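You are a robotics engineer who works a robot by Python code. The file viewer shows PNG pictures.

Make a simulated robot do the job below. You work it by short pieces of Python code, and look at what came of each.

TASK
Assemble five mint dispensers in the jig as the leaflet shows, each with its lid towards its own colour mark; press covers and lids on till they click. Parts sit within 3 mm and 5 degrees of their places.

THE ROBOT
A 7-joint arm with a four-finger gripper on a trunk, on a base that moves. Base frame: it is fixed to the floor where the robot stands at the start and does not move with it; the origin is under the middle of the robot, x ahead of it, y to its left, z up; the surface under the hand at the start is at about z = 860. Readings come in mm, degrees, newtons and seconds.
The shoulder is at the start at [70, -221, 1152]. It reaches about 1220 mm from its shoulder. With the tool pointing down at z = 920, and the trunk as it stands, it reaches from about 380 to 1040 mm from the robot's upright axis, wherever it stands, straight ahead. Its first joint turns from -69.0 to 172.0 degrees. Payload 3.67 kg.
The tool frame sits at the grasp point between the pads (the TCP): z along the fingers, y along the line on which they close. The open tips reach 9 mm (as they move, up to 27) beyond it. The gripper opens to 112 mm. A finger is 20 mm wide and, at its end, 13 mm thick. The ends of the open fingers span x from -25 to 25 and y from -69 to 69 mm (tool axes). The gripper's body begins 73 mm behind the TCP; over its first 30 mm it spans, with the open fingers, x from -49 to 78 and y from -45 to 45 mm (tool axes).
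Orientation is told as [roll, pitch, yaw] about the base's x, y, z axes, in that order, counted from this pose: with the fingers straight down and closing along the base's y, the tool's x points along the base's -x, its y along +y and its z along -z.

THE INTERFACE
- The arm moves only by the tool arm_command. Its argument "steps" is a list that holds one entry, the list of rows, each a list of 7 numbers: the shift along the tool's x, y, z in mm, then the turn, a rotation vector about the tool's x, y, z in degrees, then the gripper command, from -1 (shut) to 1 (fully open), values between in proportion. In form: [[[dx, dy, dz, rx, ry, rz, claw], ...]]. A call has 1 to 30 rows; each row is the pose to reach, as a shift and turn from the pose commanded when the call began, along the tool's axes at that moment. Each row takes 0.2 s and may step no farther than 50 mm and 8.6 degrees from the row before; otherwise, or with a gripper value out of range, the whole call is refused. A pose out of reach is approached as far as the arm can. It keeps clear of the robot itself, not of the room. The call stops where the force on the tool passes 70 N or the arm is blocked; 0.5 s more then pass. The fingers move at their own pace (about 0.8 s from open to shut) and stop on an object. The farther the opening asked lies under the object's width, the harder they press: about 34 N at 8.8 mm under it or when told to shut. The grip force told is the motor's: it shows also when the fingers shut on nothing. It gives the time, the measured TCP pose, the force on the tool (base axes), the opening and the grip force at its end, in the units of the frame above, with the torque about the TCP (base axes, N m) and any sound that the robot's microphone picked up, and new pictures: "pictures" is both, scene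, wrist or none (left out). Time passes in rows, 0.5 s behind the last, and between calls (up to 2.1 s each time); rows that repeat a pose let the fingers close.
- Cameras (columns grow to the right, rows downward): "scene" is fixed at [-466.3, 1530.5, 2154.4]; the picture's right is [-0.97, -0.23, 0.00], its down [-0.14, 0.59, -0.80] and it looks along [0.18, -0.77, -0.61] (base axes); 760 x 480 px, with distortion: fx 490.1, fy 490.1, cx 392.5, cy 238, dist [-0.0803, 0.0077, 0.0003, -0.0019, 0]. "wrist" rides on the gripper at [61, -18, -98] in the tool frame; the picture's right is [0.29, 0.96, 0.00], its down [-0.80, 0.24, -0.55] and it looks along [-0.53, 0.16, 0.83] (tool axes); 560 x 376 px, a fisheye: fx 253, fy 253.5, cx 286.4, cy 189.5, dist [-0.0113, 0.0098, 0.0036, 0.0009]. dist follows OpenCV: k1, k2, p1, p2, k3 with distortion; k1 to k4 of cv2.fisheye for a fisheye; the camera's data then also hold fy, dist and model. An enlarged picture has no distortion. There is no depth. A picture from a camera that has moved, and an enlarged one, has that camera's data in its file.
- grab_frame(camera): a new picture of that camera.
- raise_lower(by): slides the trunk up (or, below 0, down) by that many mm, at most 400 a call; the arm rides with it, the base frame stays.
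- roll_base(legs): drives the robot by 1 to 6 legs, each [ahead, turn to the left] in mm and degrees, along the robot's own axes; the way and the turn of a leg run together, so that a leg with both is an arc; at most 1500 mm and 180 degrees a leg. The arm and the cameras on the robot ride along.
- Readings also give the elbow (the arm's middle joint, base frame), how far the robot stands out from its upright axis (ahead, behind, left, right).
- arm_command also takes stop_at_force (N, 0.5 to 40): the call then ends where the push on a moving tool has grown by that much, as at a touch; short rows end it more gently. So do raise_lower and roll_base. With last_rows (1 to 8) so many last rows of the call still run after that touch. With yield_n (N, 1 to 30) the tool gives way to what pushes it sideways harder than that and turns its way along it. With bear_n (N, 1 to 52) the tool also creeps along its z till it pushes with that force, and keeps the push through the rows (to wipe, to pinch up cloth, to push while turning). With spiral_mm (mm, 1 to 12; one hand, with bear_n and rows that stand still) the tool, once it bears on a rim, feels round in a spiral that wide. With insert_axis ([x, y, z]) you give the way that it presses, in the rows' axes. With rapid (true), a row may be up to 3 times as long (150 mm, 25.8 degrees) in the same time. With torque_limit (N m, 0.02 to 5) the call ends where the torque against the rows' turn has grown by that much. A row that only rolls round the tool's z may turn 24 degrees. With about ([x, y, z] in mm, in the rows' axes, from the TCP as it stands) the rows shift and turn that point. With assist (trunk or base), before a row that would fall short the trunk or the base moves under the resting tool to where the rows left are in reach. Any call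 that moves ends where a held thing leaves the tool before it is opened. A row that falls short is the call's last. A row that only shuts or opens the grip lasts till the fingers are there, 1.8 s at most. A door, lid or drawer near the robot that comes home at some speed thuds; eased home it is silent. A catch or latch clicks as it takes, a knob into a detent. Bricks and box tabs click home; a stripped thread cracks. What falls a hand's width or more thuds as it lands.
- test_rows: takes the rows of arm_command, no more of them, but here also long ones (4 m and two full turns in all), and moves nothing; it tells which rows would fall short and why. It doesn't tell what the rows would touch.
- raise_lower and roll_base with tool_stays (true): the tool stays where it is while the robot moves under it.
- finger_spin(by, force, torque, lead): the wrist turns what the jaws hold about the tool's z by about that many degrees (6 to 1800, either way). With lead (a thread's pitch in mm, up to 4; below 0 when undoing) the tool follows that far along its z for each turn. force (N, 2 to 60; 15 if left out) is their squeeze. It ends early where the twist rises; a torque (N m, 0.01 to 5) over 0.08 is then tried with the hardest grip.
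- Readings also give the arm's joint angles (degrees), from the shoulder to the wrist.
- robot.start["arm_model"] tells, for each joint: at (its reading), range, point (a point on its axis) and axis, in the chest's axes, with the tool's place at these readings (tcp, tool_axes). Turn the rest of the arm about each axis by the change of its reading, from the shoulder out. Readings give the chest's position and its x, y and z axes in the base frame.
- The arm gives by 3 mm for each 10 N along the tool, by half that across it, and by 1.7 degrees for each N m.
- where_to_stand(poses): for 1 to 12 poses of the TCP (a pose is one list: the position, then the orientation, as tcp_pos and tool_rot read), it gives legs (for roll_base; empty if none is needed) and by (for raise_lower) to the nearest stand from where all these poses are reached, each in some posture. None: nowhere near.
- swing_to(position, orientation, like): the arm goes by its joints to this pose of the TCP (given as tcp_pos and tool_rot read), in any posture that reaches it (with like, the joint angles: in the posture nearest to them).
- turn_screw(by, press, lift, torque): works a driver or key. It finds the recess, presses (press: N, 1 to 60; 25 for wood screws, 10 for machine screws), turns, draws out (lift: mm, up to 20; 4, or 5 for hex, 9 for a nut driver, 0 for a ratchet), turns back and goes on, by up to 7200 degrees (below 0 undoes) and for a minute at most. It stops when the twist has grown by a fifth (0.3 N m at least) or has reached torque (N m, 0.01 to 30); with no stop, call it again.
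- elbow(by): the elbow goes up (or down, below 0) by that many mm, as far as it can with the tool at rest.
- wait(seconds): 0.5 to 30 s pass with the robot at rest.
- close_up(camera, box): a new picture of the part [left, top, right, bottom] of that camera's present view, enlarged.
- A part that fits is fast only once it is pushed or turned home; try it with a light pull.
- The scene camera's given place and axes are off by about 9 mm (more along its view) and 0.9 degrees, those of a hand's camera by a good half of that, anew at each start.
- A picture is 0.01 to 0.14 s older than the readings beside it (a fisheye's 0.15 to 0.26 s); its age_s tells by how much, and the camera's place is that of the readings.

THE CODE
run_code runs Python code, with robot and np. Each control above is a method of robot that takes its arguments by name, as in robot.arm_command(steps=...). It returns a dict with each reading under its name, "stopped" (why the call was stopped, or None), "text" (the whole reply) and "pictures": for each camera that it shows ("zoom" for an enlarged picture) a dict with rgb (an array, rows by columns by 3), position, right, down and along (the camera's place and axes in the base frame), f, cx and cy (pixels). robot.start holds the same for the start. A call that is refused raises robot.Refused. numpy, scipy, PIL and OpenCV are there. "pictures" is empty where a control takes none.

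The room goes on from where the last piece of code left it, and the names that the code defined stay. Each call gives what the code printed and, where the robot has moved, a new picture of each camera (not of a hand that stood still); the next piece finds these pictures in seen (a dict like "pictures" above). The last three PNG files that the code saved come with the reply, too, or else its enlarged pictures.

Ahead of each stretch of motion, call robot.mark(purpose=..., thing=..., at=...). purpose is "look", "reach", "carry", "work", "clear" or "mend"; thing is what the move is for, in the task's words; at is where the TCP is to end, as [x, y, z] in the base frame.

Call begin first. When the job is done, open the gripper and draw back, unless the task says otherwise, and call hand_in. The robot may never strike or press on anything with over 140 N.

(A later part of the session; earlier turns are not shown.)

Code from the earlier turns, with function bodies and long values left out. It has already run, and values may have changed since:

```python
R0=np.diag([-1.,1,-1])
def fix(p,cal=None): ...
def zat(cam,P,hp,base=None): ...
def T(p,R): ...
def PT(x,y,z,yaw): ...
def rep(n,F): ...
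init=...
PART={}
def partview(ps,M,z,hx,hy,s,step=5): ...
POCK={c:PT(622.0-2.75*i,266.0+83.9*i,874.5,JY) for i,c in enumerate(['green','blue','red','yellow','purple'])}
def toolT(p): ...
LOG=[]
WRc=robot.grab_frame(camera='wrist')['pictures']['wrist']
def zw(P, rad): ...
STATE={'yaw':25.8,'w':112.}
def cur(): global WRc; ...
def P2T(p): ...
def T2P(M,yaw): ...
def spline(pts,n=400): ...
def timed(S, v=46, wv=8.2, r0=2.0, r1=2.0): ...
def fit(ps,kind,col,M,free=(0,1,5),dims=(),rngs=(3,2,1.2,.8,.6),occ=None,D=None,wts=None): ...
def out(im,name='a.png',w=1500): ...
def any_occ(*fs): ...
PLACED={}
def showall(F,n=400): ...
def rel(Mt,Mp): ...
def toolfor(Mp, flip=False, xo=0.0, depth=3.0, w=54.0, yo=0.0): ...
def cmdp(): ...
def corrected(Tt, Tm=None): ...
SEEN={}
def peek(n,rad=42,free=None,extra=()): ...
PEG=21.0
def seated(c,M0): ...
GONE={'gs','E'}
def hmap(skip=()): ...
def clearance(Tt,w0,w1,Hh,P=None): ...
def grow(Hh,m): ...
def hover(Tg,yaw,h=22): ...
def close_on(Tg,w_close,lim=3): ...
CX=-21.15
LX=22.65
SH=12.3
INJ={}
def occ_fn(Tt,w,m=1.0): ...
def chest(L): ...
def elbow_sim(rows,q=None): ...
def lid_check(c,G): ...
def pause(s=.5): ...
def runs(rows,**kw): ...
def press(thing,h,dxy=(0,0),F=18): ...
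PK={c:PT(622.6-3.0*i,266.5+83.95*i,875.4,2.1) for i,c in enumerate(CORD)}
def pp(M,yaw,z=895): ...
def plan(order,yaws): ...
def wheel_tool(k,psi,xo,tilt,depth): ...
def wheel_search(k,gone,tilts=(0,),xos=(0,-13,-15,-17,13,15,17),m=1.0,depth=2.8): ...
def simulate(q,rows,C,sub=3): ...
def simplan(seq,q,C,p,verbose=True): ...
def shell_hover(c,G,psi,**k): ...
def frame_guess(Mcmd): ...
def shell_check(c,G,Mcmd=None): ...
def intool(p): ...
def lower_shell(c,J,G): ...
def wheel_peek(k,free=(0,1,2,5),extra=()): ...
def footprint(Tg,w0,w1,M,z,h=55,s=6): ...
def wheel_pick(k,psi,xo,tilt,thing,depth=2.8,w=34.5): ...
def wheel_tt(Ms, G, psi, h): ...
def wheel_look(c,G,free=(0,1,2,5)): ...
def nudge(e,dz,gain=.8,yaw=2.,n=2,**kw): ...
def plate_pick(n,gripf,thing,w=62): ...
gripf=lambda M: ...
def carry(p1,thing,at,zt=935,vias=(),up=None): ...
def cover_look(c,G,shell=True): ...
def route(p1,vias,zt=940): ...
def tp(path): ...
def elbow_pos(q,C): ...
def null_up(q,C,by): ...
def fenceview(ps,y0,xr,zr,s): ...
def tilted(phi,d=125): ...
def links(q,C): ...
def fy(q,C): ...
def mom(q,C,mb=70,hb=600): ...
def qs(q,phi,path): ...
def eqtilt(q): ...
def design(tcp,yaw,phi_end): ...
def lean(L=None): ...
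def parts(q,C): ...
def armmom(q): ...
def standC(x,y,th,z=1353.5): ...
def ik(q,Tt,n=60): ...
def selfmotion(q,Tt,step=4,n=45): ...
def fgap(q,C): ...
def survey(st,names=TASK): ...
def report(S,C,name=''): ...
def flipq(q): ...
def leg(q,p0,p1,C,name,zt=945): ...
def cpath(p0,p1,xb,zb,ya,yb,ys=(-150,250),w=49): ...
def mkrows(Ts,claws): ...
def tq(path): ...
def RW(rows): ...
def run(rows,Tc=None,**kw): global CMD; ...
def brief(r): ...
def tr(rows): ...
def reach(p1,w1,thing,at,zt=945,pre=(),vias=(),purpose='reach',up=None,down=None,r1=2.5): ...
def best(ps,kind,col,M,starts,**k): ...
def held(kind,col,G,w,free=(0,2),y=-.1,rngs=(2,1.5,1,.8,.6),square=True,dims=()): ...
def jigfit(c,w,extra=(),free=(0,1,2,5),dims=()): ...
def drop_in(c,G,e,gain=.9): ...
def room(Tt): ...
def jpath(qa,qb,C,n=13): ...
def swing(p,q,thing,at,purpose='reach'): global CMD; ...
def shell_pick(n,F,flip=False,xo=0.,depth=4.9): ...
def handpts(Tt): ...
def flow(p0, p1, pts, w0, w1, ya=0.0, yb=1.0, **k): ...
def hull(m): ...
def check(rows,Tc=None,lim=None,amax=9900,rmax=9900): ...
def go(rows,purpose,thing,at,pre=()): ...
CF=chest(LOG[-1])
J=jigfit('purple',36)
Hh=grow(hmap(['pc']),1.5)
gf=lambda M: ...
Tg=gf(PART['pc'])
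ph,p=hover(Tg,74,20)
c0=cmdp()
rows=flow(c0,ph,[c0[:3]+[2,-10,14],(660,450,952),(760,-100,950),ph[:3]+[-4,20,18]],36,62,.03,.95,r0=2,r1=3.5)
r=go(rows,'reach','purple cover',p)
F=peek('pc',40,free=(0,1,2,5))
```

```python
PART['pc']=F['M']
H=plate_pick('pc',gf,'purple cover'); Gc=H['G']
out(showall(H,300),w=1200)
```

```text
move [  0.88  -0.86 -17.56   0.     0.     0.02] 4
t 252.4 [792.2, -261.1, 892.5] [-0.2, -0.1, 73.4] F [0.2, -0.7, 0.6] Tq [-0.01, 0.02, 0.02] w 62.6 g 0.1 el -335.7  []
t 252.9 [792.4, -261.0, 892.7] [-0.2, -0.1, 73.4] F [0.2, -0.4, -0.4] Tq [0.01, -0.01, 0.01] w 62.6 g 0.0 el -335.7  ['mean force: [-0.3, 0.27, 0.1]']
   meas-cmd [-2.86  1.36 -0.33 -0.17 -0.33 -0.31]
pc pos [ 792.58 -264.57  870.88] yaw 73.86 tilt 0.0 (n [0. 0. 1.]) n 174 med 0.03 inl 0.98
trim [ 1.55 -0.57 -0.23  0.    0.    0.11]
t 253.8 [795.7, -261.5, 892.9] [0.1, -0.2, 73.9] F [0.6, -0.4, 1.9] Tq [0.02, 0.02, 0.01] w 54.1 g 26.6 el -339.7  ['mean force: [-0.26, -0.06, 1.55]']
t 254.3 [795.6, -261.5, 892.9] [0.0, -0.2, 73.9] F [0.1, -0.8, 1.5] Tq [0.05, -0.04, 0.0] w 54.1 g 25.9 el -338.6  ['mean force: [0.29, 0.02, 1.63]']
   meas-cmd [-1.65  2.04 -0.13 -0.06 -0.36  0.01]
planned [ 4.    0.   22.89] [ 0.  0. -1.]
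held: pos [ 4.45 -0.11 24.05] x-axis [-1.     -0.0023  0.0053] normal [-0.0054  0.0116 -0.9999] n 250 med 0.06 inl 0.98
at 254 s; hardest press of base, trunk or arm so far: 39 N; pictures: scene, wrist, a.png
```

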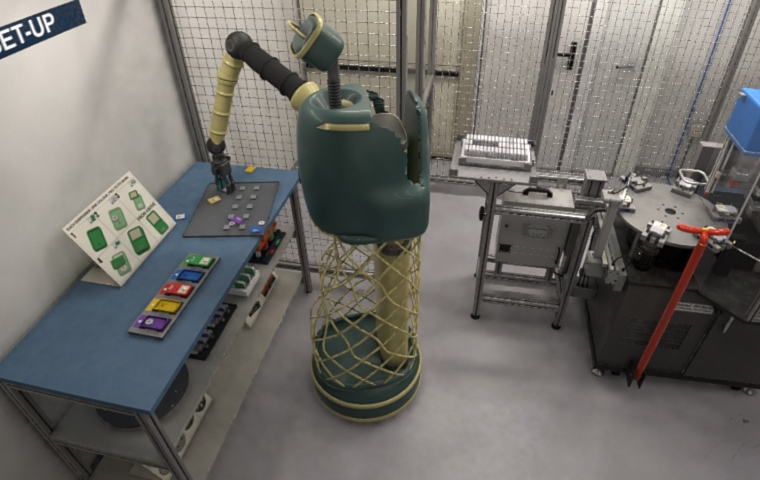

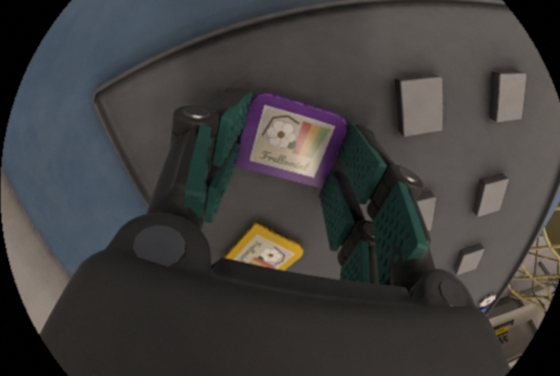

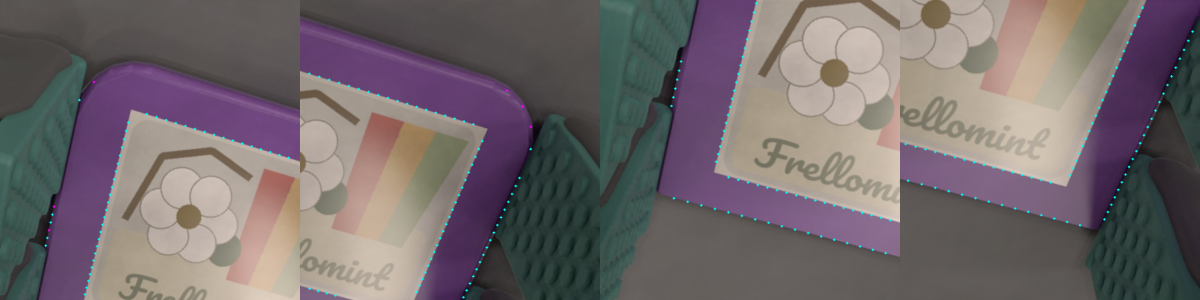

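```python
def plate_carry(c,kind,G,psi,pts,h=8.5):
    Mh=PK[c]@INJ[c]@PT(CX if kind=='cover' else LX,0,3.4,0); p1=T2P(Mh@PT(0,0,h,0)@np.linalg.inv(G),psi); print(p1.round(2))
    c0=cmdp(); w=STATE['w']; up=-P2T(c0)[:3,2]
    rows=flow(c0,p1,[c0[:3]+up*12,*pts,p1[:3]+[0,-10,16]],w,w,.03,.95,r0=2.5,r1=2.5); print(len(rows),np.array(rows)[:3,:3].round(1).tolist())
    r=go(rows,'carry',c+' '+kind,p1[:3]-[0,0,h]); assert r['grip_width']>52
    for k in PK: PLACED[k]=frame_guess(PK[k])@INJ[k]
    H=held(kind,c,G,54,free=(0,1,2,3,4,5),square=False); return H
INJ['green']=INJ.get('green',PT(0,0,SH,0)); INJ['purple']=PT(-.1,.45,SH,-.1)
H=plate_carry('purple','cover',Gc,2,[(785,-230,930),(720,60,948),(625,450,948)]); Gc=H['G']
J,S,e=cover_look('purple',Gc); print(e.round(2))
out(showall(S,400)+showall(J,400)[:2],w=1600)
```

```text
[594.57 601.42 923.18   0.67  -0.31   2.06]
22 [[795.8, -259.9, 903.0], [789.0, -240.5, 920.8], [778.0, -196.4, 929.4]]
check 23 gap 176 max ahead 9004 right 8781 over hull -986 end q [106. -23.  32.  66. -35. -45.  79.] least margin j2 0
   leaflet 126 wall 271 low 876
t 255.7 [771.9, -176.9, 930.0] [0.2, -0.5, 66.7] F [-0.4, -0.7, 0.3] Tq [0.07, 0.0, -0.01] w 46.5 g 0.1 el -245.8 stopped in row 5: the held thing left the tool; the commande []
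LEANING
lean right 0.46 ahead -0.09 q [129.0, 31.3, -9.0, 111.8, -45.8, -16.1, -28.5]
Traceback (most recent call last):
  File "code180", line 5, in plate_carry
    r=go(rows,'carry',c+' '+kind,p1[:3]-[0,0,h]); assert r['grip_width']>52
  File "code164", line 10, in go
    check(rows); robot.mark(purpose=purpose,thing=thing,at=[float(v) for v in at[:3]]); STATE['thing']=thing; return runs(rows)
                                                                                                                     ~~~~^^^^^^
  File "code74", line 3, in runs
    r=run(list(rows),**kw); r2=pause(); r2['stopped']=r['stopped']; return r2
  File "code144", line 13, in run
    if np.hypot(z[0],z[1])>.004: print('LEANING'); lean(); raise RuntimeError('robot leans')
                                                           ^^^^^^^^^^^^^^^^^^^^^^^^^^^^^^^^^
RuntimeError: robot leans
at 256 s; hardest press of base, trunk or arm so far: 39 N; pictures: scene, wrist
```

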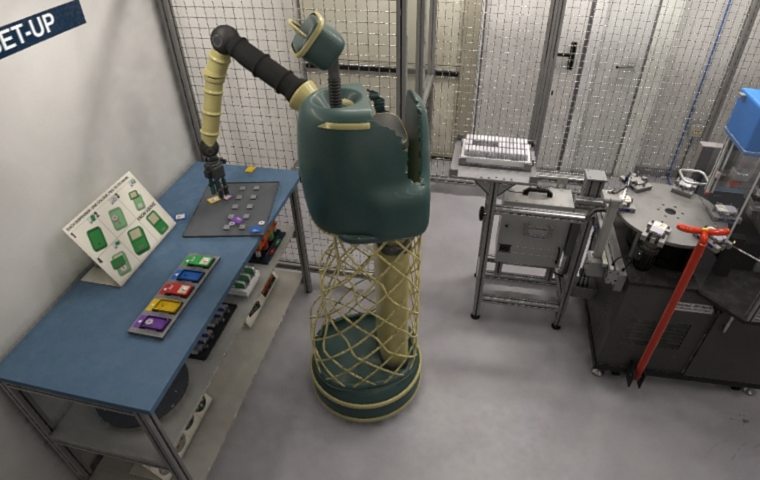

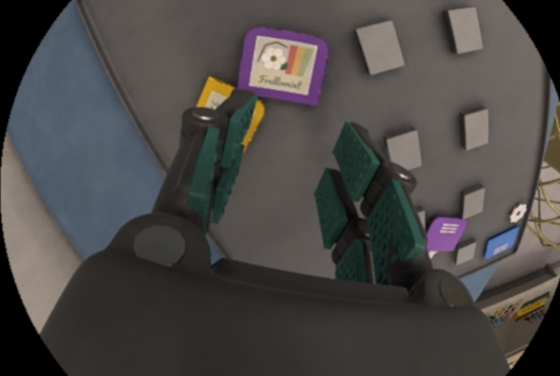

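```python
print(LOG[-1]['text']); r=pause(); lean(); print(armmom(r['joint angles']).round()); print(np.array(rows)[:6].round(1))
GONE.discard('pc')
pw=fix(zw(np.array([795,-205,869.]),75))
out(partview([pw,fix(WRc)],PT(795,-205,869,0),0,80,90,5,20),w=900)
```

```text
clock: 255.7
tcp_pos: [771.9, -176.9, 930.0]
tool_rot: [0.2, -0.5, 66.7]
force: [-0.4, -0.7, 0.3]
ft_torque: [0.07, 0.0, -0.01]
grip_width: 46.5
grasp_force: 0.1
joint angles: [129.0, 31.3, -9.0, 111.8, -45.8, -16.1, -28.5]
elbow: [630.0, -245.8, 1605.9]
joints allow a turn about the tool's z of: [300.0, -160.0]
trunk travel left (down, up): [-805.0, 35.0]
robot x, y, heading: [30.2, 26.7, 24.2]
stands out: [656.0, 280.0, 300.0, 591.0]
chest position: [30.6, 18.6, 1358.2]
chest axes: [[0.9138, 0.4061, 0.0016], [-0.4061, 0.9138, 0.008], [0.0018, -0.008, 1.0]]
hardest press of base, trunk or arm so far: 39 N
stops so far: 1
stopped in row 5: the held thing left the tool; the commanded pose is now the measured one
t 256.2 [768.4, -166.5, 935.3] [-0.4, -0.1, 66.7] F [0.3, 0.0, -0.1] Tq [-0.02, 0.0, 0.01] w 46.5 g 0.1 el -238.9  ['mean force: [-0.16, -0.17, 0.02]']
   meas-cmd [-5.97 10.34  1.83 -0.48 -0.09  5.7 ]
lean right 0.08 ahead -0.02 q [129.2, 30.1, -9.2, 112.5, -45.7, -15.6, -27.8]
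[7355. 7453.]
[[631.6 607.7 932.6   0.  -10.   99.   36.5]
 [637.7 574.3 941.    0.   -9.7  98.4  37.9]
 [645.9 528.5 946.    0.   -9.2  97.   39.9]
 [654.2 482.5 948.4   0.   -8.6  95.6  41.8]
 [662.5 436.5 949.6   0.   -8.1  94.1  43.7]
 [670.9 390.5 950.4   0.   -7.5  92.7  45.6]]
at 256 s; hardest press of base, trunk or arm so far: 39 N; pictures: scene, wrist, a.png
```

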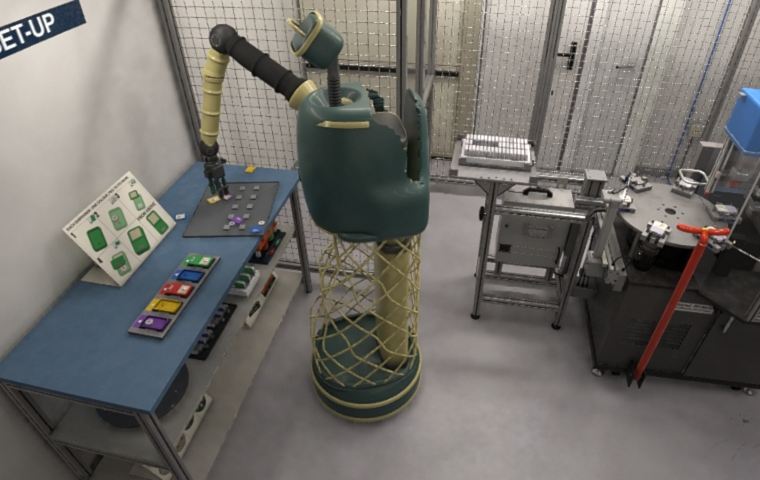

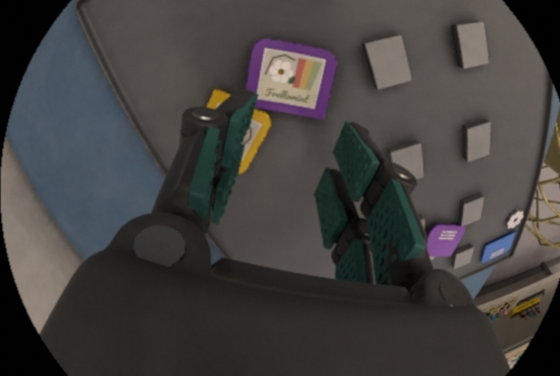

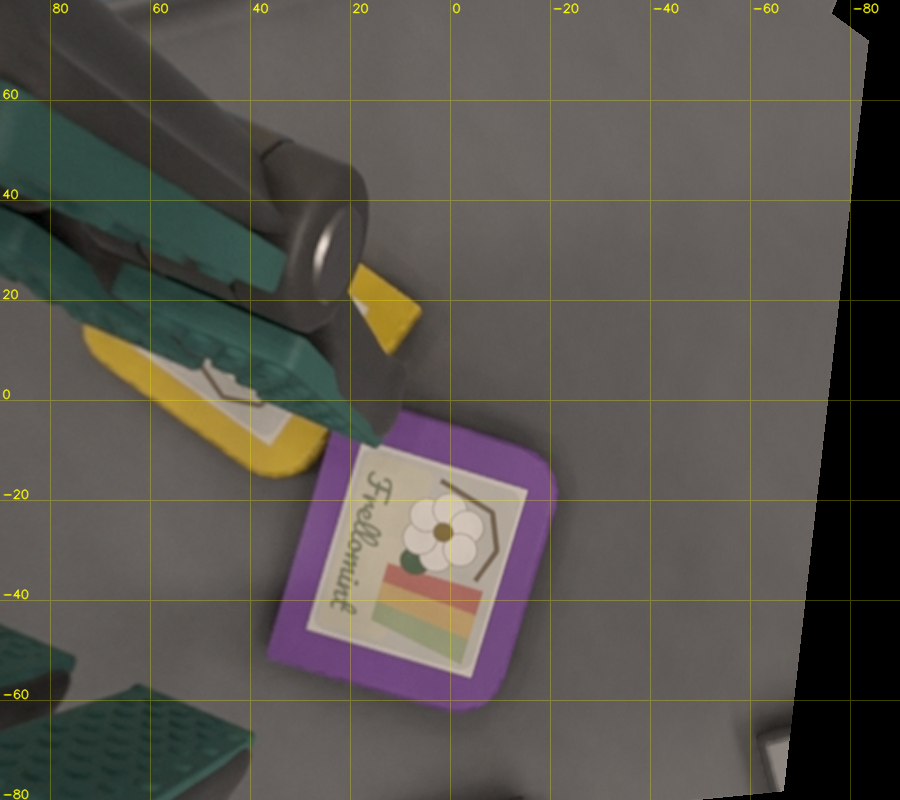

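```python
Tm,pm=cur(); oc=occ_fn(Tm,46.5)
M0=PT(764.5,-197.5,869,73); pw=fix(zw(M0[:3,3],45)); psn=fix(zat('scene',np.array([790,-185,869.]),18))
F=best([pw],'cover','purple',M0,[(0,0,0),(2,0,0),(-2,0,0),(0,2,0),(0,-2,0)],free=(0,1,5),occ=oc,rngs=(3,2,1.2,.8)); rep('pc flat',F)
F6=fit([pw],'cover','purple',F['M'],free=range(6),occ=oc,rngs=(1.5,1,.8,.6)); rep('pc free',F6)
Fy=peek('yc',40,free=(0,1,5)); rel(PART['yc'],Fy['M'])
out([showall(F6,480)[0],psn['rgb']],w=1300)
```

```text
scores [45, 73, 52, 73, 52]
pc flat pos [ 762.47 -197.34  869.  ] yaw 73.55 tilt 0.0 (n [0. 0. 1.]) n 102 med 0.11 inl 0.72
pc free pos [ 762.89 -199.63  876.46] yaw 73.04 tilt 4.2 (n [-0.063 -0.037  0.997]) n 186 med 0.05 inl 1.00
yc pos [ 812.54 -173.84  869.  ] yaw -39.20 tilt 0.0 (n [0. 0. 1.]) n 19 med 0.16 inl 0.68
part in target frame [ 0.96 -2.45  0.  ] rot [ 0.    0.   -3.32]
at 256 s; hardest press of base, trunk or arm so far: 39 N; pictures: a.png
```

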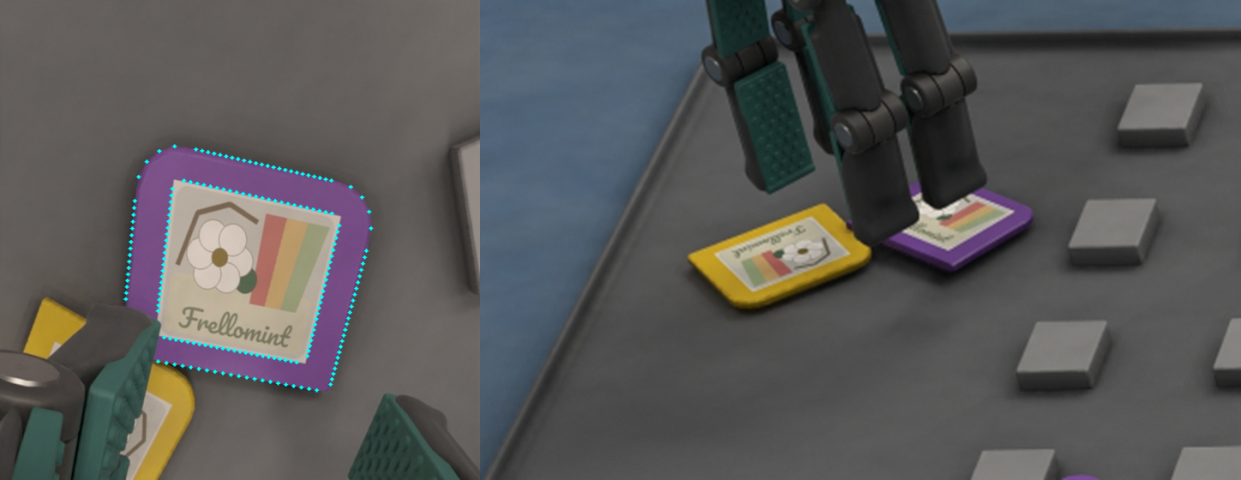

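```python
M=F6['M'].copy(); M[2,3]=873.5; M[:2,3]=[762.7,-198.7]; PART['pc']=M
gf=lambda M: toolfor(M,False,0,3.0)
Tg=gf(M); ph,p=hover(Tg,73,24); print(ph.round(1))
CF=chest(LOG[-1]); q1=ik(LOG[-1]['joint angles'],np.linalg.inv(CF)@P2T(ph)); print(q1.round(),armmom(q1).round())
robot.mark(purpose='mend',thing='purple cover',at=[float(v) for v in p[:3]])
r=robot.swing_to(position=[float(v) for v in ph[:3]],orientation=[float(v) for v in ph[3:]],like=[float(v) for v in q1]); brief(r); lean()
CMD=P2T(ph); STATE['yaw']=ph[5]; STATE['w']=46.5; r=pause()
F=peek('pc',40); rel(PART['pc'],F['M']); Fy=peek('yc',40,free=(0,1,5)); rel(PART['yc'],Fy['M'])
psn=fix(zat('scene',np.array([790,-185,869.]),18))
out([showall(F,480)[0],psn['rgb']],w=1300)
```

```text
[ 759.7 -200.4  920.1   -2.9   -3.1   73. ]
[129.  33. -13. 114. -51.  -9. -33.] [7067. 7840.]
t 257.2 [759.7, -199.4, 920.2] [-2.8, -3.1, 73.1] F [0.5, 0.6, -0.1] Tq [0.02, 0.03, -0.01] w 46.5 g 0.2 el -265.0  []
lean right -0.01 ahead 0.01 q [129.4, 32.9, -12.9, 114.0, -50.9, -8.7, -32.7]
t 257.7 [759.3, -198.4, 920.7] [-2.9, -3.0, 73.0] F [0.3, 0.6, -0.1] Tq [-0.01, -0.02, 0.01] w 46.5 g 0.1 el -261.8  ['mean force: [-0.22, 0.09, 0.1]']
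   meas-cmd [-2.16  2.33  0.66  0.01 -0.15 -0.05]
pc pos [ 764.67 -196.46  869.46] yaw 67.86 tilt 18.6 (n [-0.314 -0.062  0.948]) n 80 med 0.14 inl 0.66
part in target frame [ 2.49 -1.02 -4.24] rot [-13.21  -6.51  -6.28]
yc pos [ 812.08 -167.89  869.  ] yaw -35.65 tilt 0.0 (n [0. 0. 1.]) n 43 med 0.06 inl 0.93
part in target frame [-2.9   2.11  0.  ] rot [0.   0.   0.23]
at 258 s; hardest press of base, trunk or arm so far: 39 N; pictures: scene, wrist, a.png
```

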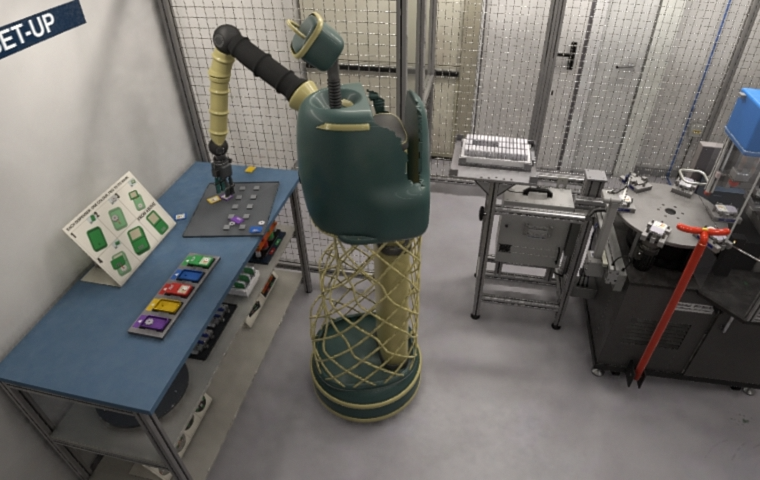

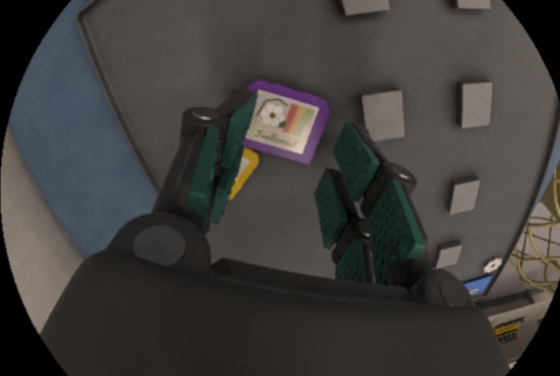

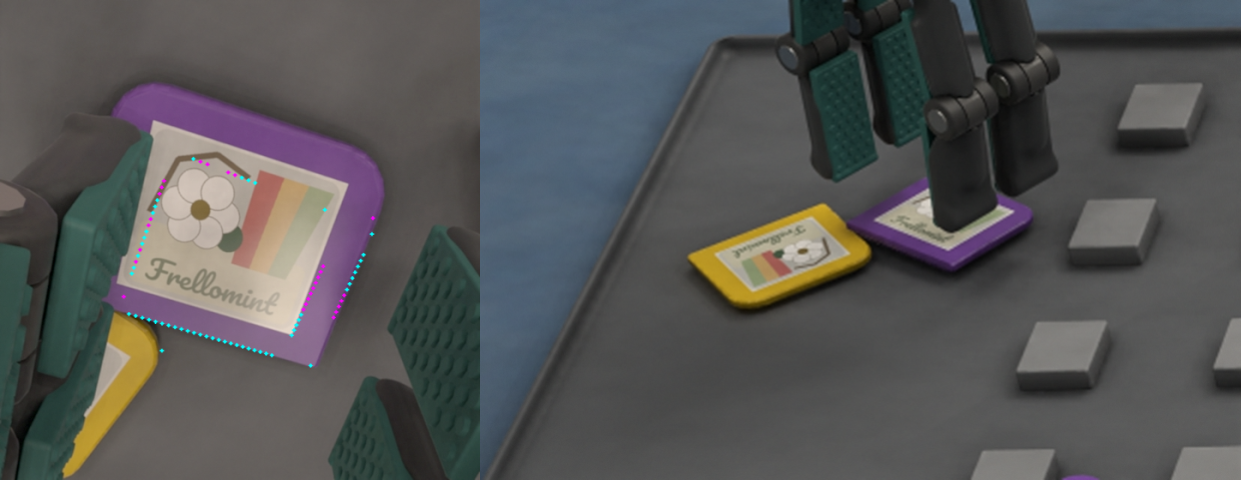

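```python
def peek(n,rad=42,free=None,extra=(),starts=((0,0,0),(2.5,0,0),(-2.5,0,0),(0,2.5,0),(0,-2.5,0),(0,0,-2.5),(0,0,2.5))):
    kind,col=init[n][:2]; Tc=toolT(WRc); p=zw(PART[n][:3,3],rad); oc=any_occ(occ_fn(Tc,LOG[-1]['grip_width']),*extra); free=free or range(6); pf=fix(p)
    F=best([pf],kind,col,PART[n],starts,free=[i for i in free if i not in(3,4)],occ=oc,rngs=(2.5,1.5,1,.8))
    F=fit([pf],kind,col,F['M'],free=free,occ=oc,rngs=(1,.8,.6)); rep(n,F); SEEN.setdefault(n,[]).append((p,oc)); return F
F=peek('pc',40); rel(PART['pc'],F['M']); print('tool',T2P(toolT(WRc),73).round(2))
Fs=fit([psn],'cover','purple',F['M'],free=(0,1,5),rngs=(4,3,2,1.2)); rep('scene',Fs)
Fs2=fit([psn],'cover','yellow',PART['yc'],free=(0,1,5),rngs=(4,3,2,1.2)); rep('scene yc',Fs2)
out([showall(F,480)[0],footprint(gf(F['M']),62,54,F['M'],0,55,4)],w=1000)
```

```text
scores [48, 43, 81, 57, 69, 46, 53]
pc pos [ 760.41 -202.02  871.41] yaw 75.33 tilt 7.0 (n [ 0.038 -0.116  0.993]) n 115 med 0.10 inl 0.75
part in target frame [-3.95  1.31 -1.82] rot [ 6.81 -2.77  2.3 ]
tool [ 757.58 -198.1   920.72   -2.85   -3.25   72.99]
scene pos [ 764.17 -202.66  871.41] yaw 76.03 tilt 7.0 (n [ 0.039 -0.115  0.993]) n 129 med 0.45 inl 0.42
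scene yc pos [ 814.35 -171.06  869.  ] yaw -36.12 tilt 0.0 (n [0. 0. 1.]) n 175 med 0.22 inl 0.53
at 258 s; hardest press of base, trunk or arm so far: 39 N; pictures: a.png
```

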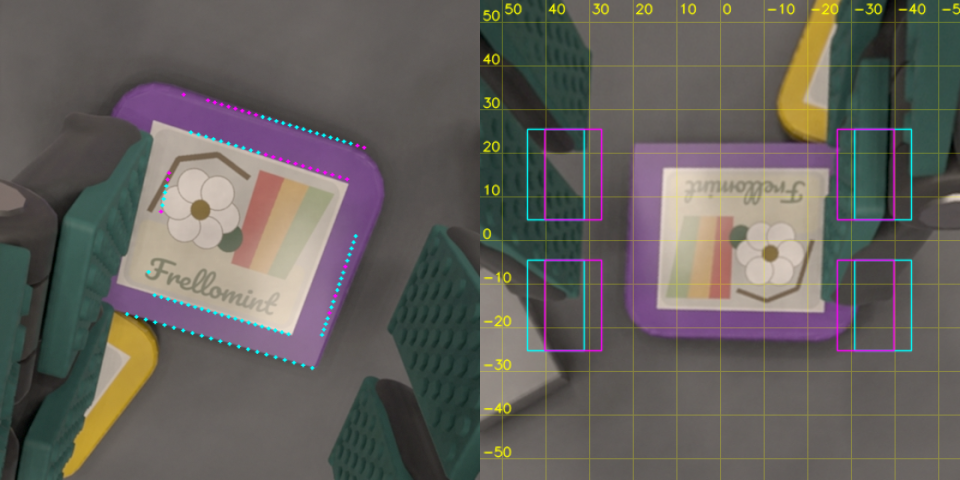

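```python
F=peek('pc',42,starts=[(x,y,z) for x in(-3,0,3) for y in(-6,-3,0) for z in(-2,1)]); rel(PART['pc'],F['M']); 
Fs=fit([psn],'cover','purple',F['M'],free=(0,1,5),rngs=(4,3,2,1.2)); rep('scene',Fs)
out([showall(F,480)[0],footprint(gf(F['M']),62,54,F['M'],0,55,4)],w=1000)
```

```text
scores [121, 121, 121, 121, 89, 77, 69, 69, 69, 69, 48, 51, 75, 75, 75, 75, 50, 50]
pc pos [ 765.33 -203.58  872.39] yaw 73.03 tilt 3.4 (n [-0.032 -0.049  0.998]) n 124 med 0.03 inl 0.96
part in target frame [-3.95 -3.89 -1.09] rot [ 1.9  -0.14 -0.01]
scene pos [ 765.41 -202.54  872.39] yaw 72.94 tilt 3.4 (n [-0.033 -0.049  0.998]) n 166 med 0.19 inl 0.60
at 258 s; hardest press of base, trunk or arm so far: 39 N; pictures: a.png
```

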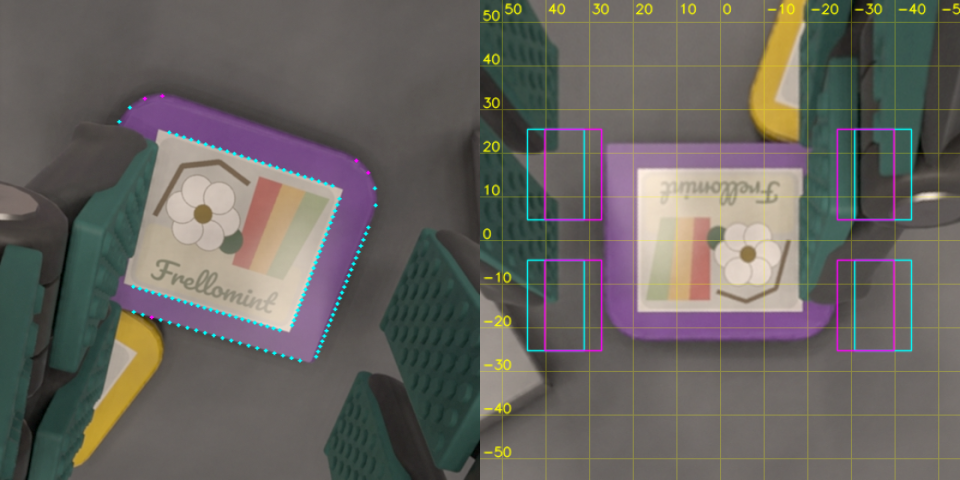

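```python
def plate_pick(n,gripf,thing,w=62,purpose='reach',free=(0,1,2,5)):
    kind,col=init[n][:2]; Tg=gripf(PART[n]); p1=corrected(Tg); p0=cmdp(); nn=-Tg[:3,2]; m=p1.copy(); m[:3]+=nn*.55*((p0[:3]-p1[:3])@nn)
    rows=list(timed(spline([np.r_[p0,w],np.r_[m,w],np.r_[p1,w]]),v=9,r0=1,r1=1.5)); print('move',(p1-p0).round(2),len(rows))
    robot.mark(purpose=purpose,thing=thing,at=[float(x) for x in p1[:3]]); STATE['thing']=thing; r=runs(rows)
    F4=peek(n,37,free=free); Tc=toolT(WRc); H=held(kind,col,np.linalg.inv(Tc)@F4['M'],LOG[-1]['grip_width'],free=free,square=False,rngs=(1.2,.8,.6))
    PART[n]=Tc@H['G']; Tg=gripf(PART[n]); r=close_on(Tg,46.5); r=pause(); G0=np.linalg.inv(Tg)@PART[n]; print('planned',G0[:3,3].round(2),G0[:3,2].round(4))
    H=held(kind,col,G0,54,free=(0,1,2,3,4,5),square=False); G=H['G']; print('depth at pads',[round(25.7-(G@[x,y,0,1])[2],2) for x in(-13,13) for y in(-27,27)]); assert 52.5<r['grip_width']<56; GONE.add(n); return H
PART['pc']=F['M'].copy(); PART['pc'][2,3]-=1.0
Hh=grow(hmap(['pc']),1.5)
for xo in(0,2,4,6): print(xo,clearance(toolfor(PART['pc'],False,xo,3.0),60.5,54,Hh))
gf=lambda M: toolfor(M,False,4,3.1)
assert clearance(gf(PART['pc']),60.5,54,Hh)[0]>-.3
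H=plate_pick('pc',gf,'purple cover',w=60.5,purpose='mend'); Gc=H['G']
out(showall(H,300),w=1200)
```

```text
0 (np.float64(-3.429911085776439), array([25.3       , 42.75      , 22.87170429]))
2 (np.float64(-1.3287147955074943), array([25.3       , 43.25      , 20.87170429]))
4 (np.float64(0.8555846216122518), array([-12.05714286, -33.        ,  25.69200309]))
6 (np.float64(0.8854524878119037), array([-10.58571429, -33.        ,  25.69200309]))
move [  8.19  -2.77 -26.55   1.9   -0.14  -0.01] 5
t 259.0 [768.5, -202.3, 893.4] [-1.1, -3.3, 72.9] F [0.6, -0.4, 0.5] Tq [0.01, 0.02, 0.02] w 60.8 g 0.2 el -285.6  []
t 259.5 [768.4, -201.9, 893.1] [-1.1, -3.3, 72.9] F [-0.8, 0.2, -0.5] Tq [-0.02, -0.02, 0.0] w 60.8 g 0.1 el -284.0  ['mean force: [0.4, 0.08, -0.6]']
   meas-cmd [-0.49  0.84 -0.49 -0.14 -0.13 -0.19]
   scores [76, 48, 76, 85, 167, 77, 69]
pc pos [ 767.64 -205.69  869.47] yaw 73.03 tilt 3.4 (n [-0.032 -0.049  0.998]) n 174 med 0.04 inl 0.96
held: pos [ 4.39 -0.68 23.6 ] x-axis [-1.      0.0028  0.0023] normal [-0.0023 -0.0026 -1.    ] n 274 med 0.07 inl 0.97 
trim [ 0.64 -0.49 -1.02  0.   -0.   -0.03]
t 260.3 [769.3, -202.6, 895.1] [-1.2, -3.3, 72.9] F [0.3, 0.7, 4.6] Tq [0.07, -0.16, 0.02] w 53.9 g 26.9 el -285.0  ['mean force: [0.97, 0.01, 4.1]']
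t 260.8 [769.3, -202.7, 895.0] [-1.2, -3.3, 72.8] F [1.5, 0.7, 3.2] Tq [0.06, -0.14, -0.02] w 53.9 g 26.9 el -285.0  ['mean force: [-0.11, 0.22, 3.68]']
   meas-cmd [-0.57  0.91  2.79 -0.19 -0.2  -0.12]
planned [ 4.    0.   22.59] [-0. -0. -1.]
held: pos [ 5.26 -0.06 23.11] x-axis [-0.9997 -0.0022  0.0223] normal [-0.0224  0.0105 -0.9997] n 251 med 0.05 inl 0.98 
depth at pads [np.float64(3.17), np.float64(2.6), np.float64(2.59), np.float64(2.02)]
at 261 s; hardest press of base, trunk or arm so far: 39 N; pictures: scene, wrist, a.png
```

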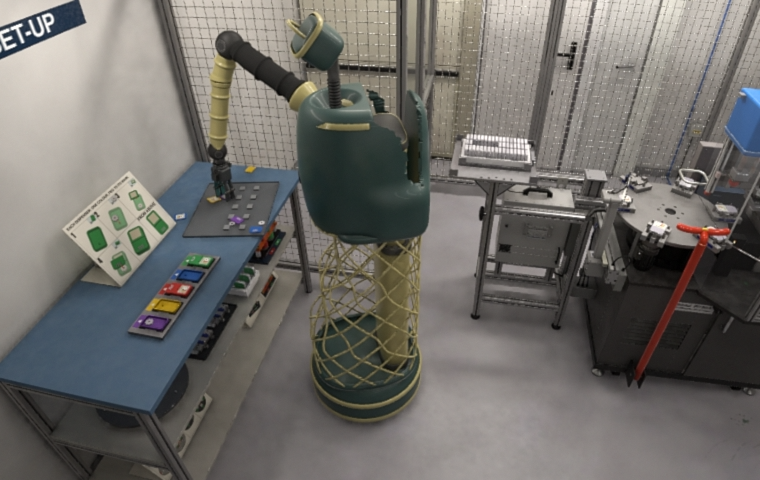

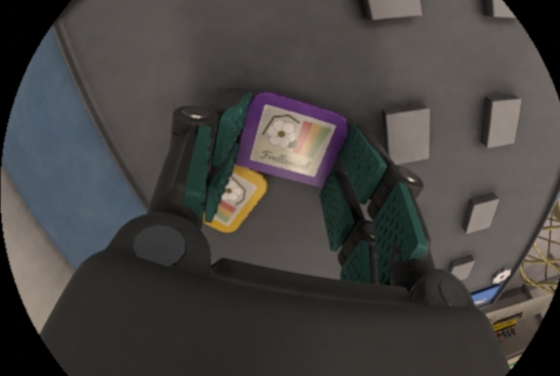

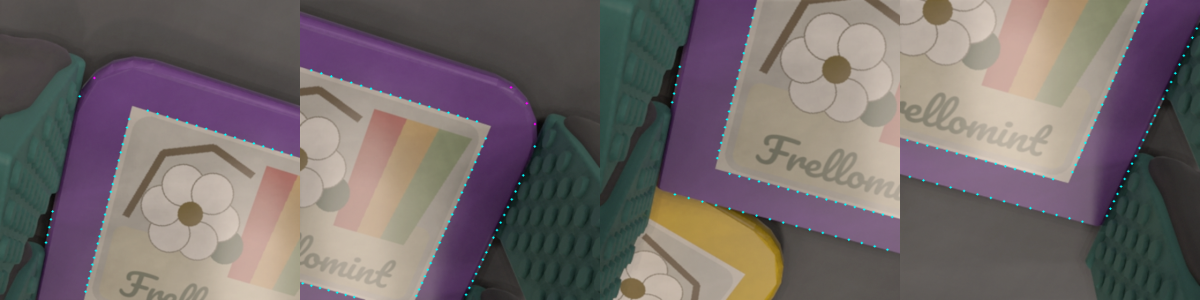

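```python
def plate_carry(c,kind,G,psi,pts,h=8.5,v=44,r0=4.5):
    Mh=PK[c]@INJ[c]@PT(CX if kind=='cover' else LX,0,3.4,0); p1=T2P(Mh@PT(0,0,h,0)@np.linalg.inv(G),psi); print(p1.round(2))
    c0=cmdp(); w=STATE['w']; up=-P2T(c0)[:3,2]
    rows=flow(c0,p1,[c0[:3]+up*12,*pts,p1[:3]+[0,-10,16]],w,w,.03,.95,r0=r0,r1=3,v=v); print(len(rows),np.array(rows)[:4,:3].round(1).tolist())
    r=go(rows,'carry',c+' '+kind,p1[:3]-[0,0,h]); assert r['grip_width']>52
    for k in PK: PLACED[k]=frame_guess(PK[k])@INJ[k]
    H=held(kind,c,G,54,free=(0,1,2,3,4,5),square=False); return H
H=plate_carry('purple','cover',Gc,2,[(763,-175,930),(705,80,946),(625,450,946)]); Gc=H['G']; lean()
J,S,e=cover_look('purple',Gc); print(e.round(2))
out(showall(S,400)+showall(J,400)[:2],w=1600)
```

```text
[595.   601.42 922.32   0.6   -1.28   2.04]
23 [[768.3, -203.3, 897.3], [766.9, -196.7, 910.1], [763.0, -176.9, 922.9], [755.8, -144.2, 929.2]]
check 24 gap 228 max ahead 8981 right 8089 over hull -1457 end q [106. -23.  32.  67. -37. -45.  81.] least margin j2 0
   leaflet 132 wall 297 low 868
t 266.4 [595.2, 598.9, 922.0] [0.7, -1.4, 2.2] F [0.2, -0.5, 0.6] Tq [0.0, 0.01, -0.01] w 53.9 g 26.5 el 237.5  []
t 266.9 [595.2, 598.9, 922.1] [0.6, -1.4, 2.2] F [0.1, 0.1, -0.3] Tq [0.02, 0.02, 0.03] w 53.9 g 26.1 el 237.5  ['mean force: [0.18, -0.1, 0.05]']
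   meas-cmd [ 0.38 -1.58 -0.03 -0.04 -0.19  0.21]
held: pos [ 5.3  -0.06 23.14] x-axis [-0.9997 -0.003   0.0256] normal [-0.0256  0.0124 -0.9996] n 243 med 0.04 inl 0.97 
lean right -0.00 ahead 0.01 q [105.6, -21.9, 33.3, 67.2, -40.1, -45.1, 81.8]
   scores [44, 38, 53, 84, 128, 38]
jig purple pos [610.82 603.12 874.8 ] yaw 2.03 tilt 0.0 (n [0. 0. 1.]) n 163 med 0.12 inl 0.79
shell purple pos [610.68 603.64 887.1 ] yaw 2.22 tilt 0.0 (n [0. 0. 1.]) n 130 med 0.22 inl 0.69
 shell in pocket part in target frame [-0.12  0.52 12.3 ] rot [0.   0.   0.18]
 via shell: part in target frame [ 1.01 -3.04  8.92] rot [-0.15 -0.01 -0.12]
 via jig:   part in target frame [ 1.   -3.07  8.92] rot [-0.15 -0.01  0.17]
  pocket in cmd frame [610.44 604.71 874.83]
[ 1.01 -3.06  8.92 -0.15 -0.01  0.02]
at 267 s; hardest press of base, trunk or arm so far: 39 N; pictures: scene, wrist, a.png
```

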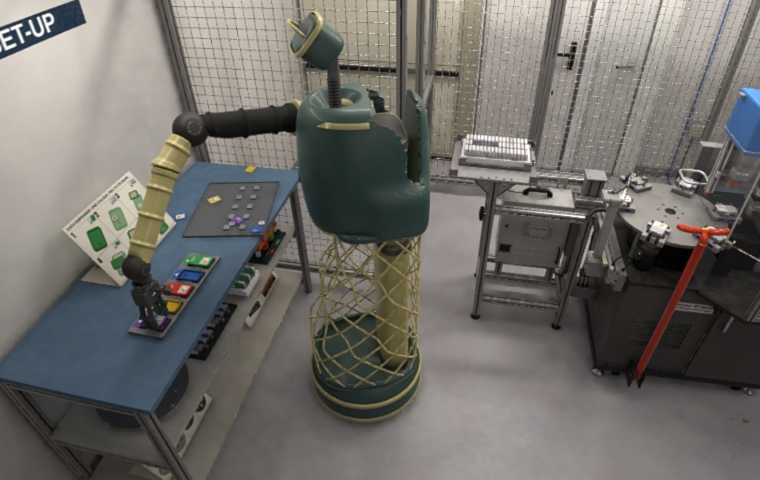

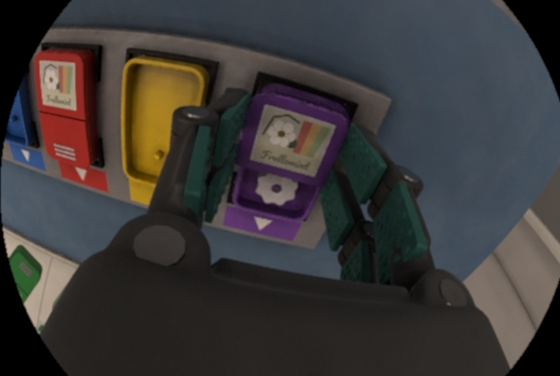

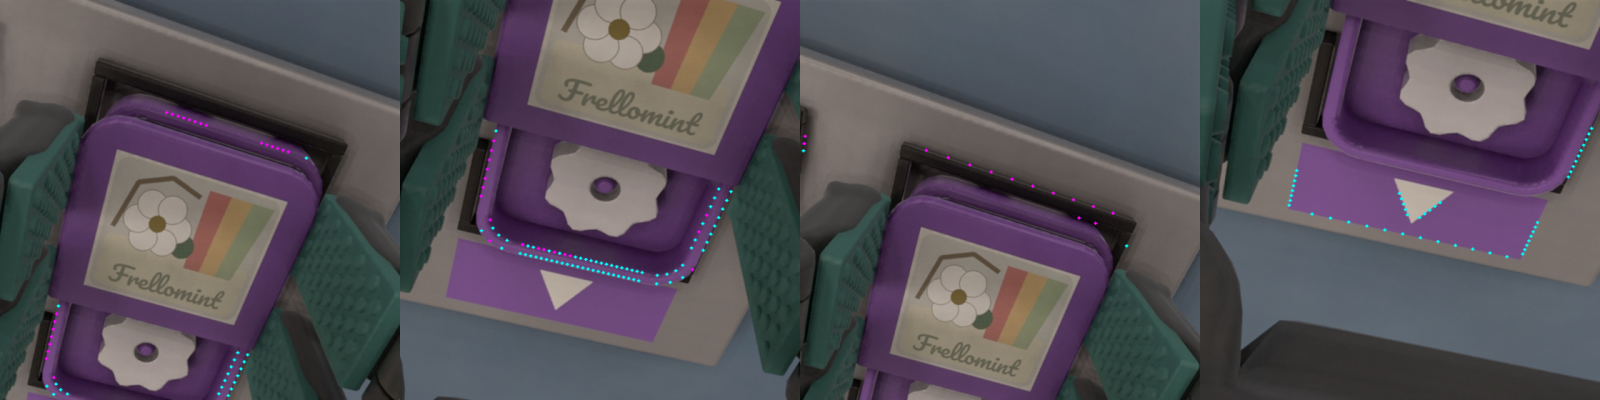

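```python
PK['purple'][:3,3]=[610.7,603.6,874.8]
r=nudge(e,4.6,gain=.85,n=3)
J,S,e=cover_look('purple',Gc); print(e.round(2))
out(showall(S,400)+showall(J,400)[:2],w=1600)
```

```text
nudge [-0.95  2.57 -4.6 ]
t 268.0 [594.4, 601.8, 918.8] [0.6, -1.3, 2.2] F [-0.2, -0.1, -0.4] Tq [-0.04, 0.01, 0.03] w 53.9 g 27.2 el 232.8  []
t 268.5 [594.4, 601.9, 918.9] [0.6, -1.4, 2.2] F [1.0, 0.5, 0.2] Tq [-0.01, -0.03, -0.03] w 53.9 g 27.0 el 232.8  ['mean force: [-0.02, -0.28, -0.38]']
   meas-cmd [-1.58 -0.91  0.48 -0.03 -0.11  0.15]
   scores [118, 88, 126, 86, 115, 46]
jig purple pos [608.94 603.09 875.28] yaw 1.94 tilt 0.0 (n [0. 0. 1.]) n 144 med 0.08 inl 0.88
shell purple pos [608.85 603.36 887.58] yaw 2.76 tilt 0.0 (n [0. 0. 1.]) n 115 med 0.09 inl 0.85
 shell in pocket part in target frame [-0.08  0.28 12.3 ] rot [0.   0.   0.82]
 via shell: part in target frame [0.04 0.73 4.36] rot [-0.14  0.07 -0.73]
 via jig:   part in target frame [0.05 0.22 4.36] rot [-0.14  0.07  0.19]
  pocket in cmd frame [610.52 603.99 874.8 ]
[ 0.05  0.48  4.36 -0.14  0.07 -0.27]
at 268 s; hardest press of base, trunk or arm so far: 39 N; pictures: scene, wrist, a.png
```

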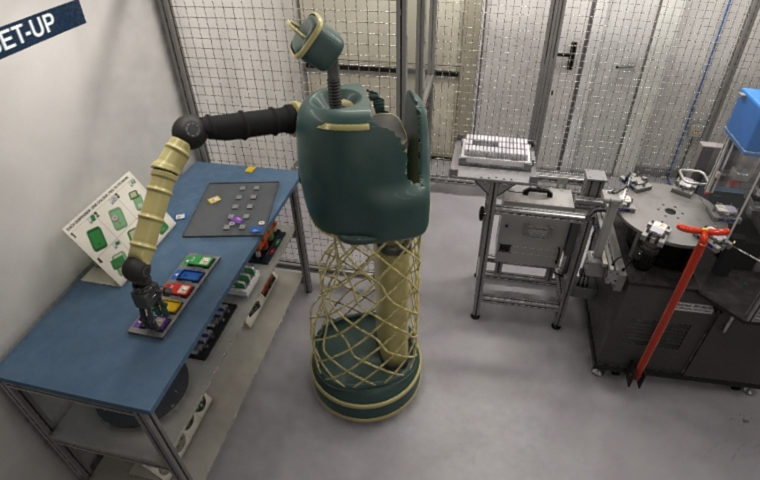

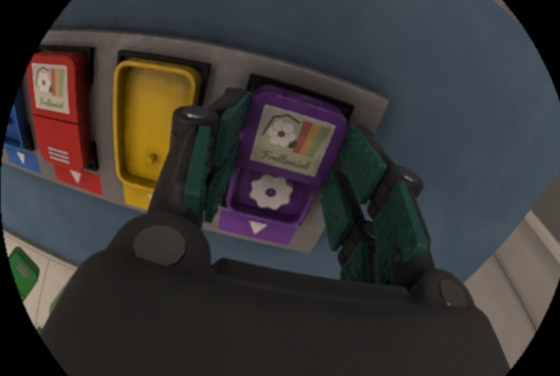

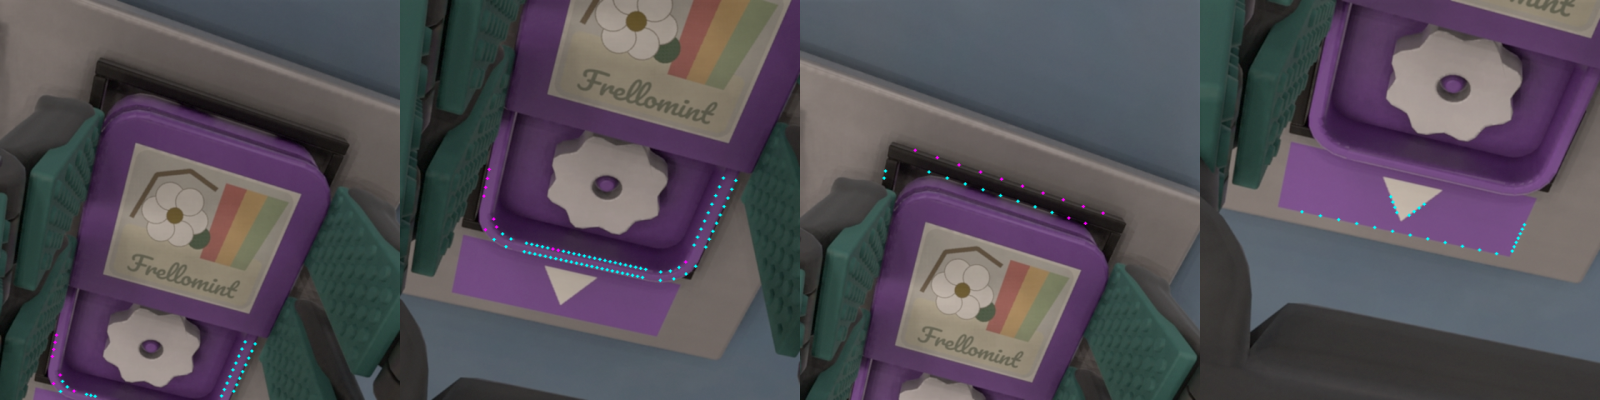

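```python
zc0=cmdp()[2]
r=press('purple cover',4.0,dxy=(0,-0.25),F=19); print(cmdp()[2]-zc0)
r=pause()
Hh_=held('cover','purple',Gc,54,free=(0,1,2,3,4,5),square=False)
def unloaded(F):
    class U:
        def __enter__(s): CMD[2,3]+=F
        def __exit__(s,*a): CMD[2,3]-=F
    return U()
with unloaded(.42*max(0,r['mean force'][2])): J,S,e=cover_look('purple',Hh_['G'])
print(e.round(2))
out([zw((toolT(WRc)@Hh_['G'])[:3,3],45)['rgb']],w=560)
```

```text
t 270.1 [594.4, 602.9, 914.0] [0.0, -1.4, 2.1] F [-0.4, -2.2, 14.2] Tq [-0.28, 0.04, 0.02] w 53.9 g 27.6 el 218.0  ['heard: snap']
-10.200000000000045
t 270.6 [594.4, 603.0, 914.0] [0.0, -1.4, 2.1] F [-1.0, -2.6, 13.9] Tq [-0.34, 0.0, 0.0] w 53.9 g 27.0 el 218.0  ['mean force: [-0.15, -2.98, 14.23]']
   meas-cmd [ 1.03 -2.07  5.97 -0.51 -0.34  0.14]
held: pos [ 5.36 -0.08 22.99] x-axis [-0.9997 -0.0027  0.0248] normal [-0.0249  0.0191 -0.9995] n 242 med 0.05 inl 0.95 
   scores [116, 82, 116, 83, 116, 115]
jig purple pos [611.94 601.89 874.6 ] yaw 1.91 tilt 0.0 (n [0. 0. 1.]) n 129 med 0.07 inl 0.90
shell purple pos [611.47 602.12 886.9 ] yaw 2.80 tilt 0.0 (n [0. 0. 1.]) n 130 med 0.11 inl 0.82
 shell in pocket part in target frame [-0.47  0.25 12.3 ] rot [0.   0.   0.89]
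 via shell: part in target frame [0.05 0.35 0.46] rot [-1.01 -0.19 -0.77]
 via jig:   part in target frame [-0.32 -0.22  0.46] rot [-1.   -0.2   0.22]
  pocket in cmd frame [610.92 603.96 874.6 ]
[-0.14  0.07  0.46 -1.   -0.19 -0.27]
at 271 s; hardest press of base, trunk or arm so far: 39 N; pictures: scene, wrist, a.png
```

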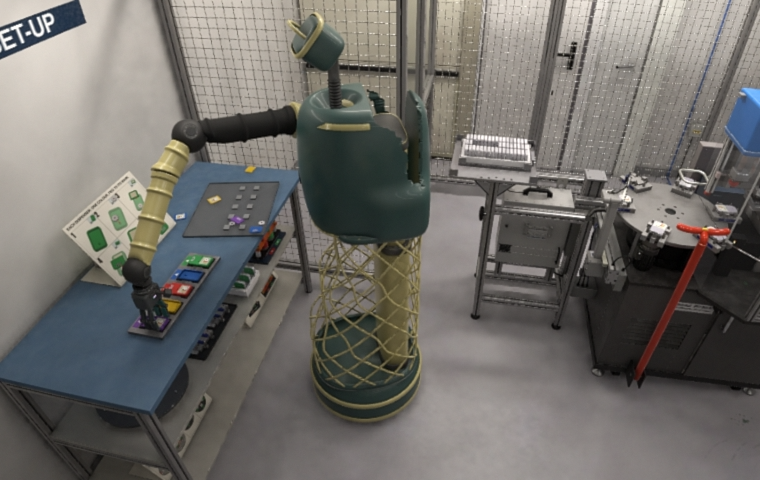

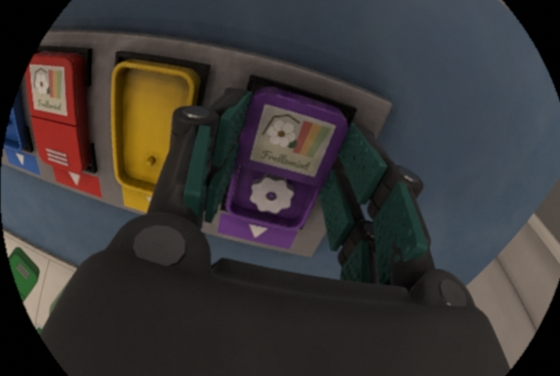

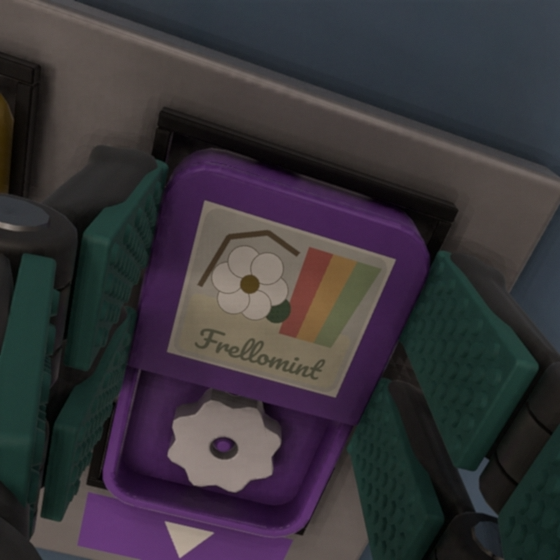

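```python
INJ['purple']=PT(-.35,.35,SH,.1); Fz=r['mean force'][2]
print(T2P(PART['pl']@T([0,0,0],R0),-105).round(2))
for m in(.7,1.5):
    Hh=grow(hmap(['pl']),m); print('margin',m)
    for xo in(-22,-18,-15,-12,-9,-6,-3,0,3,4.8):
        c,P_=clearance(toolfor(PART['pl'],False,xo,2.8),59,54,Hh); print('  xo',xo,round(c,1),P_.round(1))
psn=fix(zat('scene',np.array([620,-35,869.]),16))
Mv=PART['pl']; im=partview([psn],Mv,0,70,70,6,10); out(im,w=840)
```

```text
[ 620.54  -41.07  872.46    6.37    8.35 -104.8 ]
margin 0.7
  xo -22 -3.3 [ -4.7 -41.   24.2]
  xo -18 -3.3 [  4.7 -37.8  25.3]
  xo -15 -3.8 [  4.7 -37.   25.5]
  xo -12 -3.7 [  7.6 -37.8  25.3]
  xo -9 -3.7 [ 10.6 -37.8  25.3]
  xo -6 -3.7 [ 13.5 -37.8  25.3]
  xo -3 -3.7 [ 16.5 -37.8  25.3]
  xo 0 -3.7 [ 19.4 -37.8  25.3]
  xo 3 -3.7 [ 22.4 -37.8  25.3]
  xo 4.8 -10.3 [-25.3 -29.   25.7]
margin 1.5
  xo -22 -3.9 [ -4.7 -38.7  25.1]
  xo -18 -3.4 [  4.7 -37.   25.5]
  xo -15 -3.8 [  4.7 -37.   25.5]
  xo -12 -4.0 [  6.2 -37.   25.5]
  xo -9 -4.0 [  9.1 -37.   25.5]
  xo -6 -3.9 [ 12.1 -37.8  25.3]
  xo -3 -3.9 [ 15.  -37.8  25.3]
  xo 0 -4.0 [ 17.9 -37.8  25.3]
  xo 3 -9.9 [-25.3 -27.   25.7]
  xo 4.8 -10.6 [-25.3 -31.   25.7]
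at 271 s; hardest press of base, trunk or arm so far: 39 N; pictures: a.png
```

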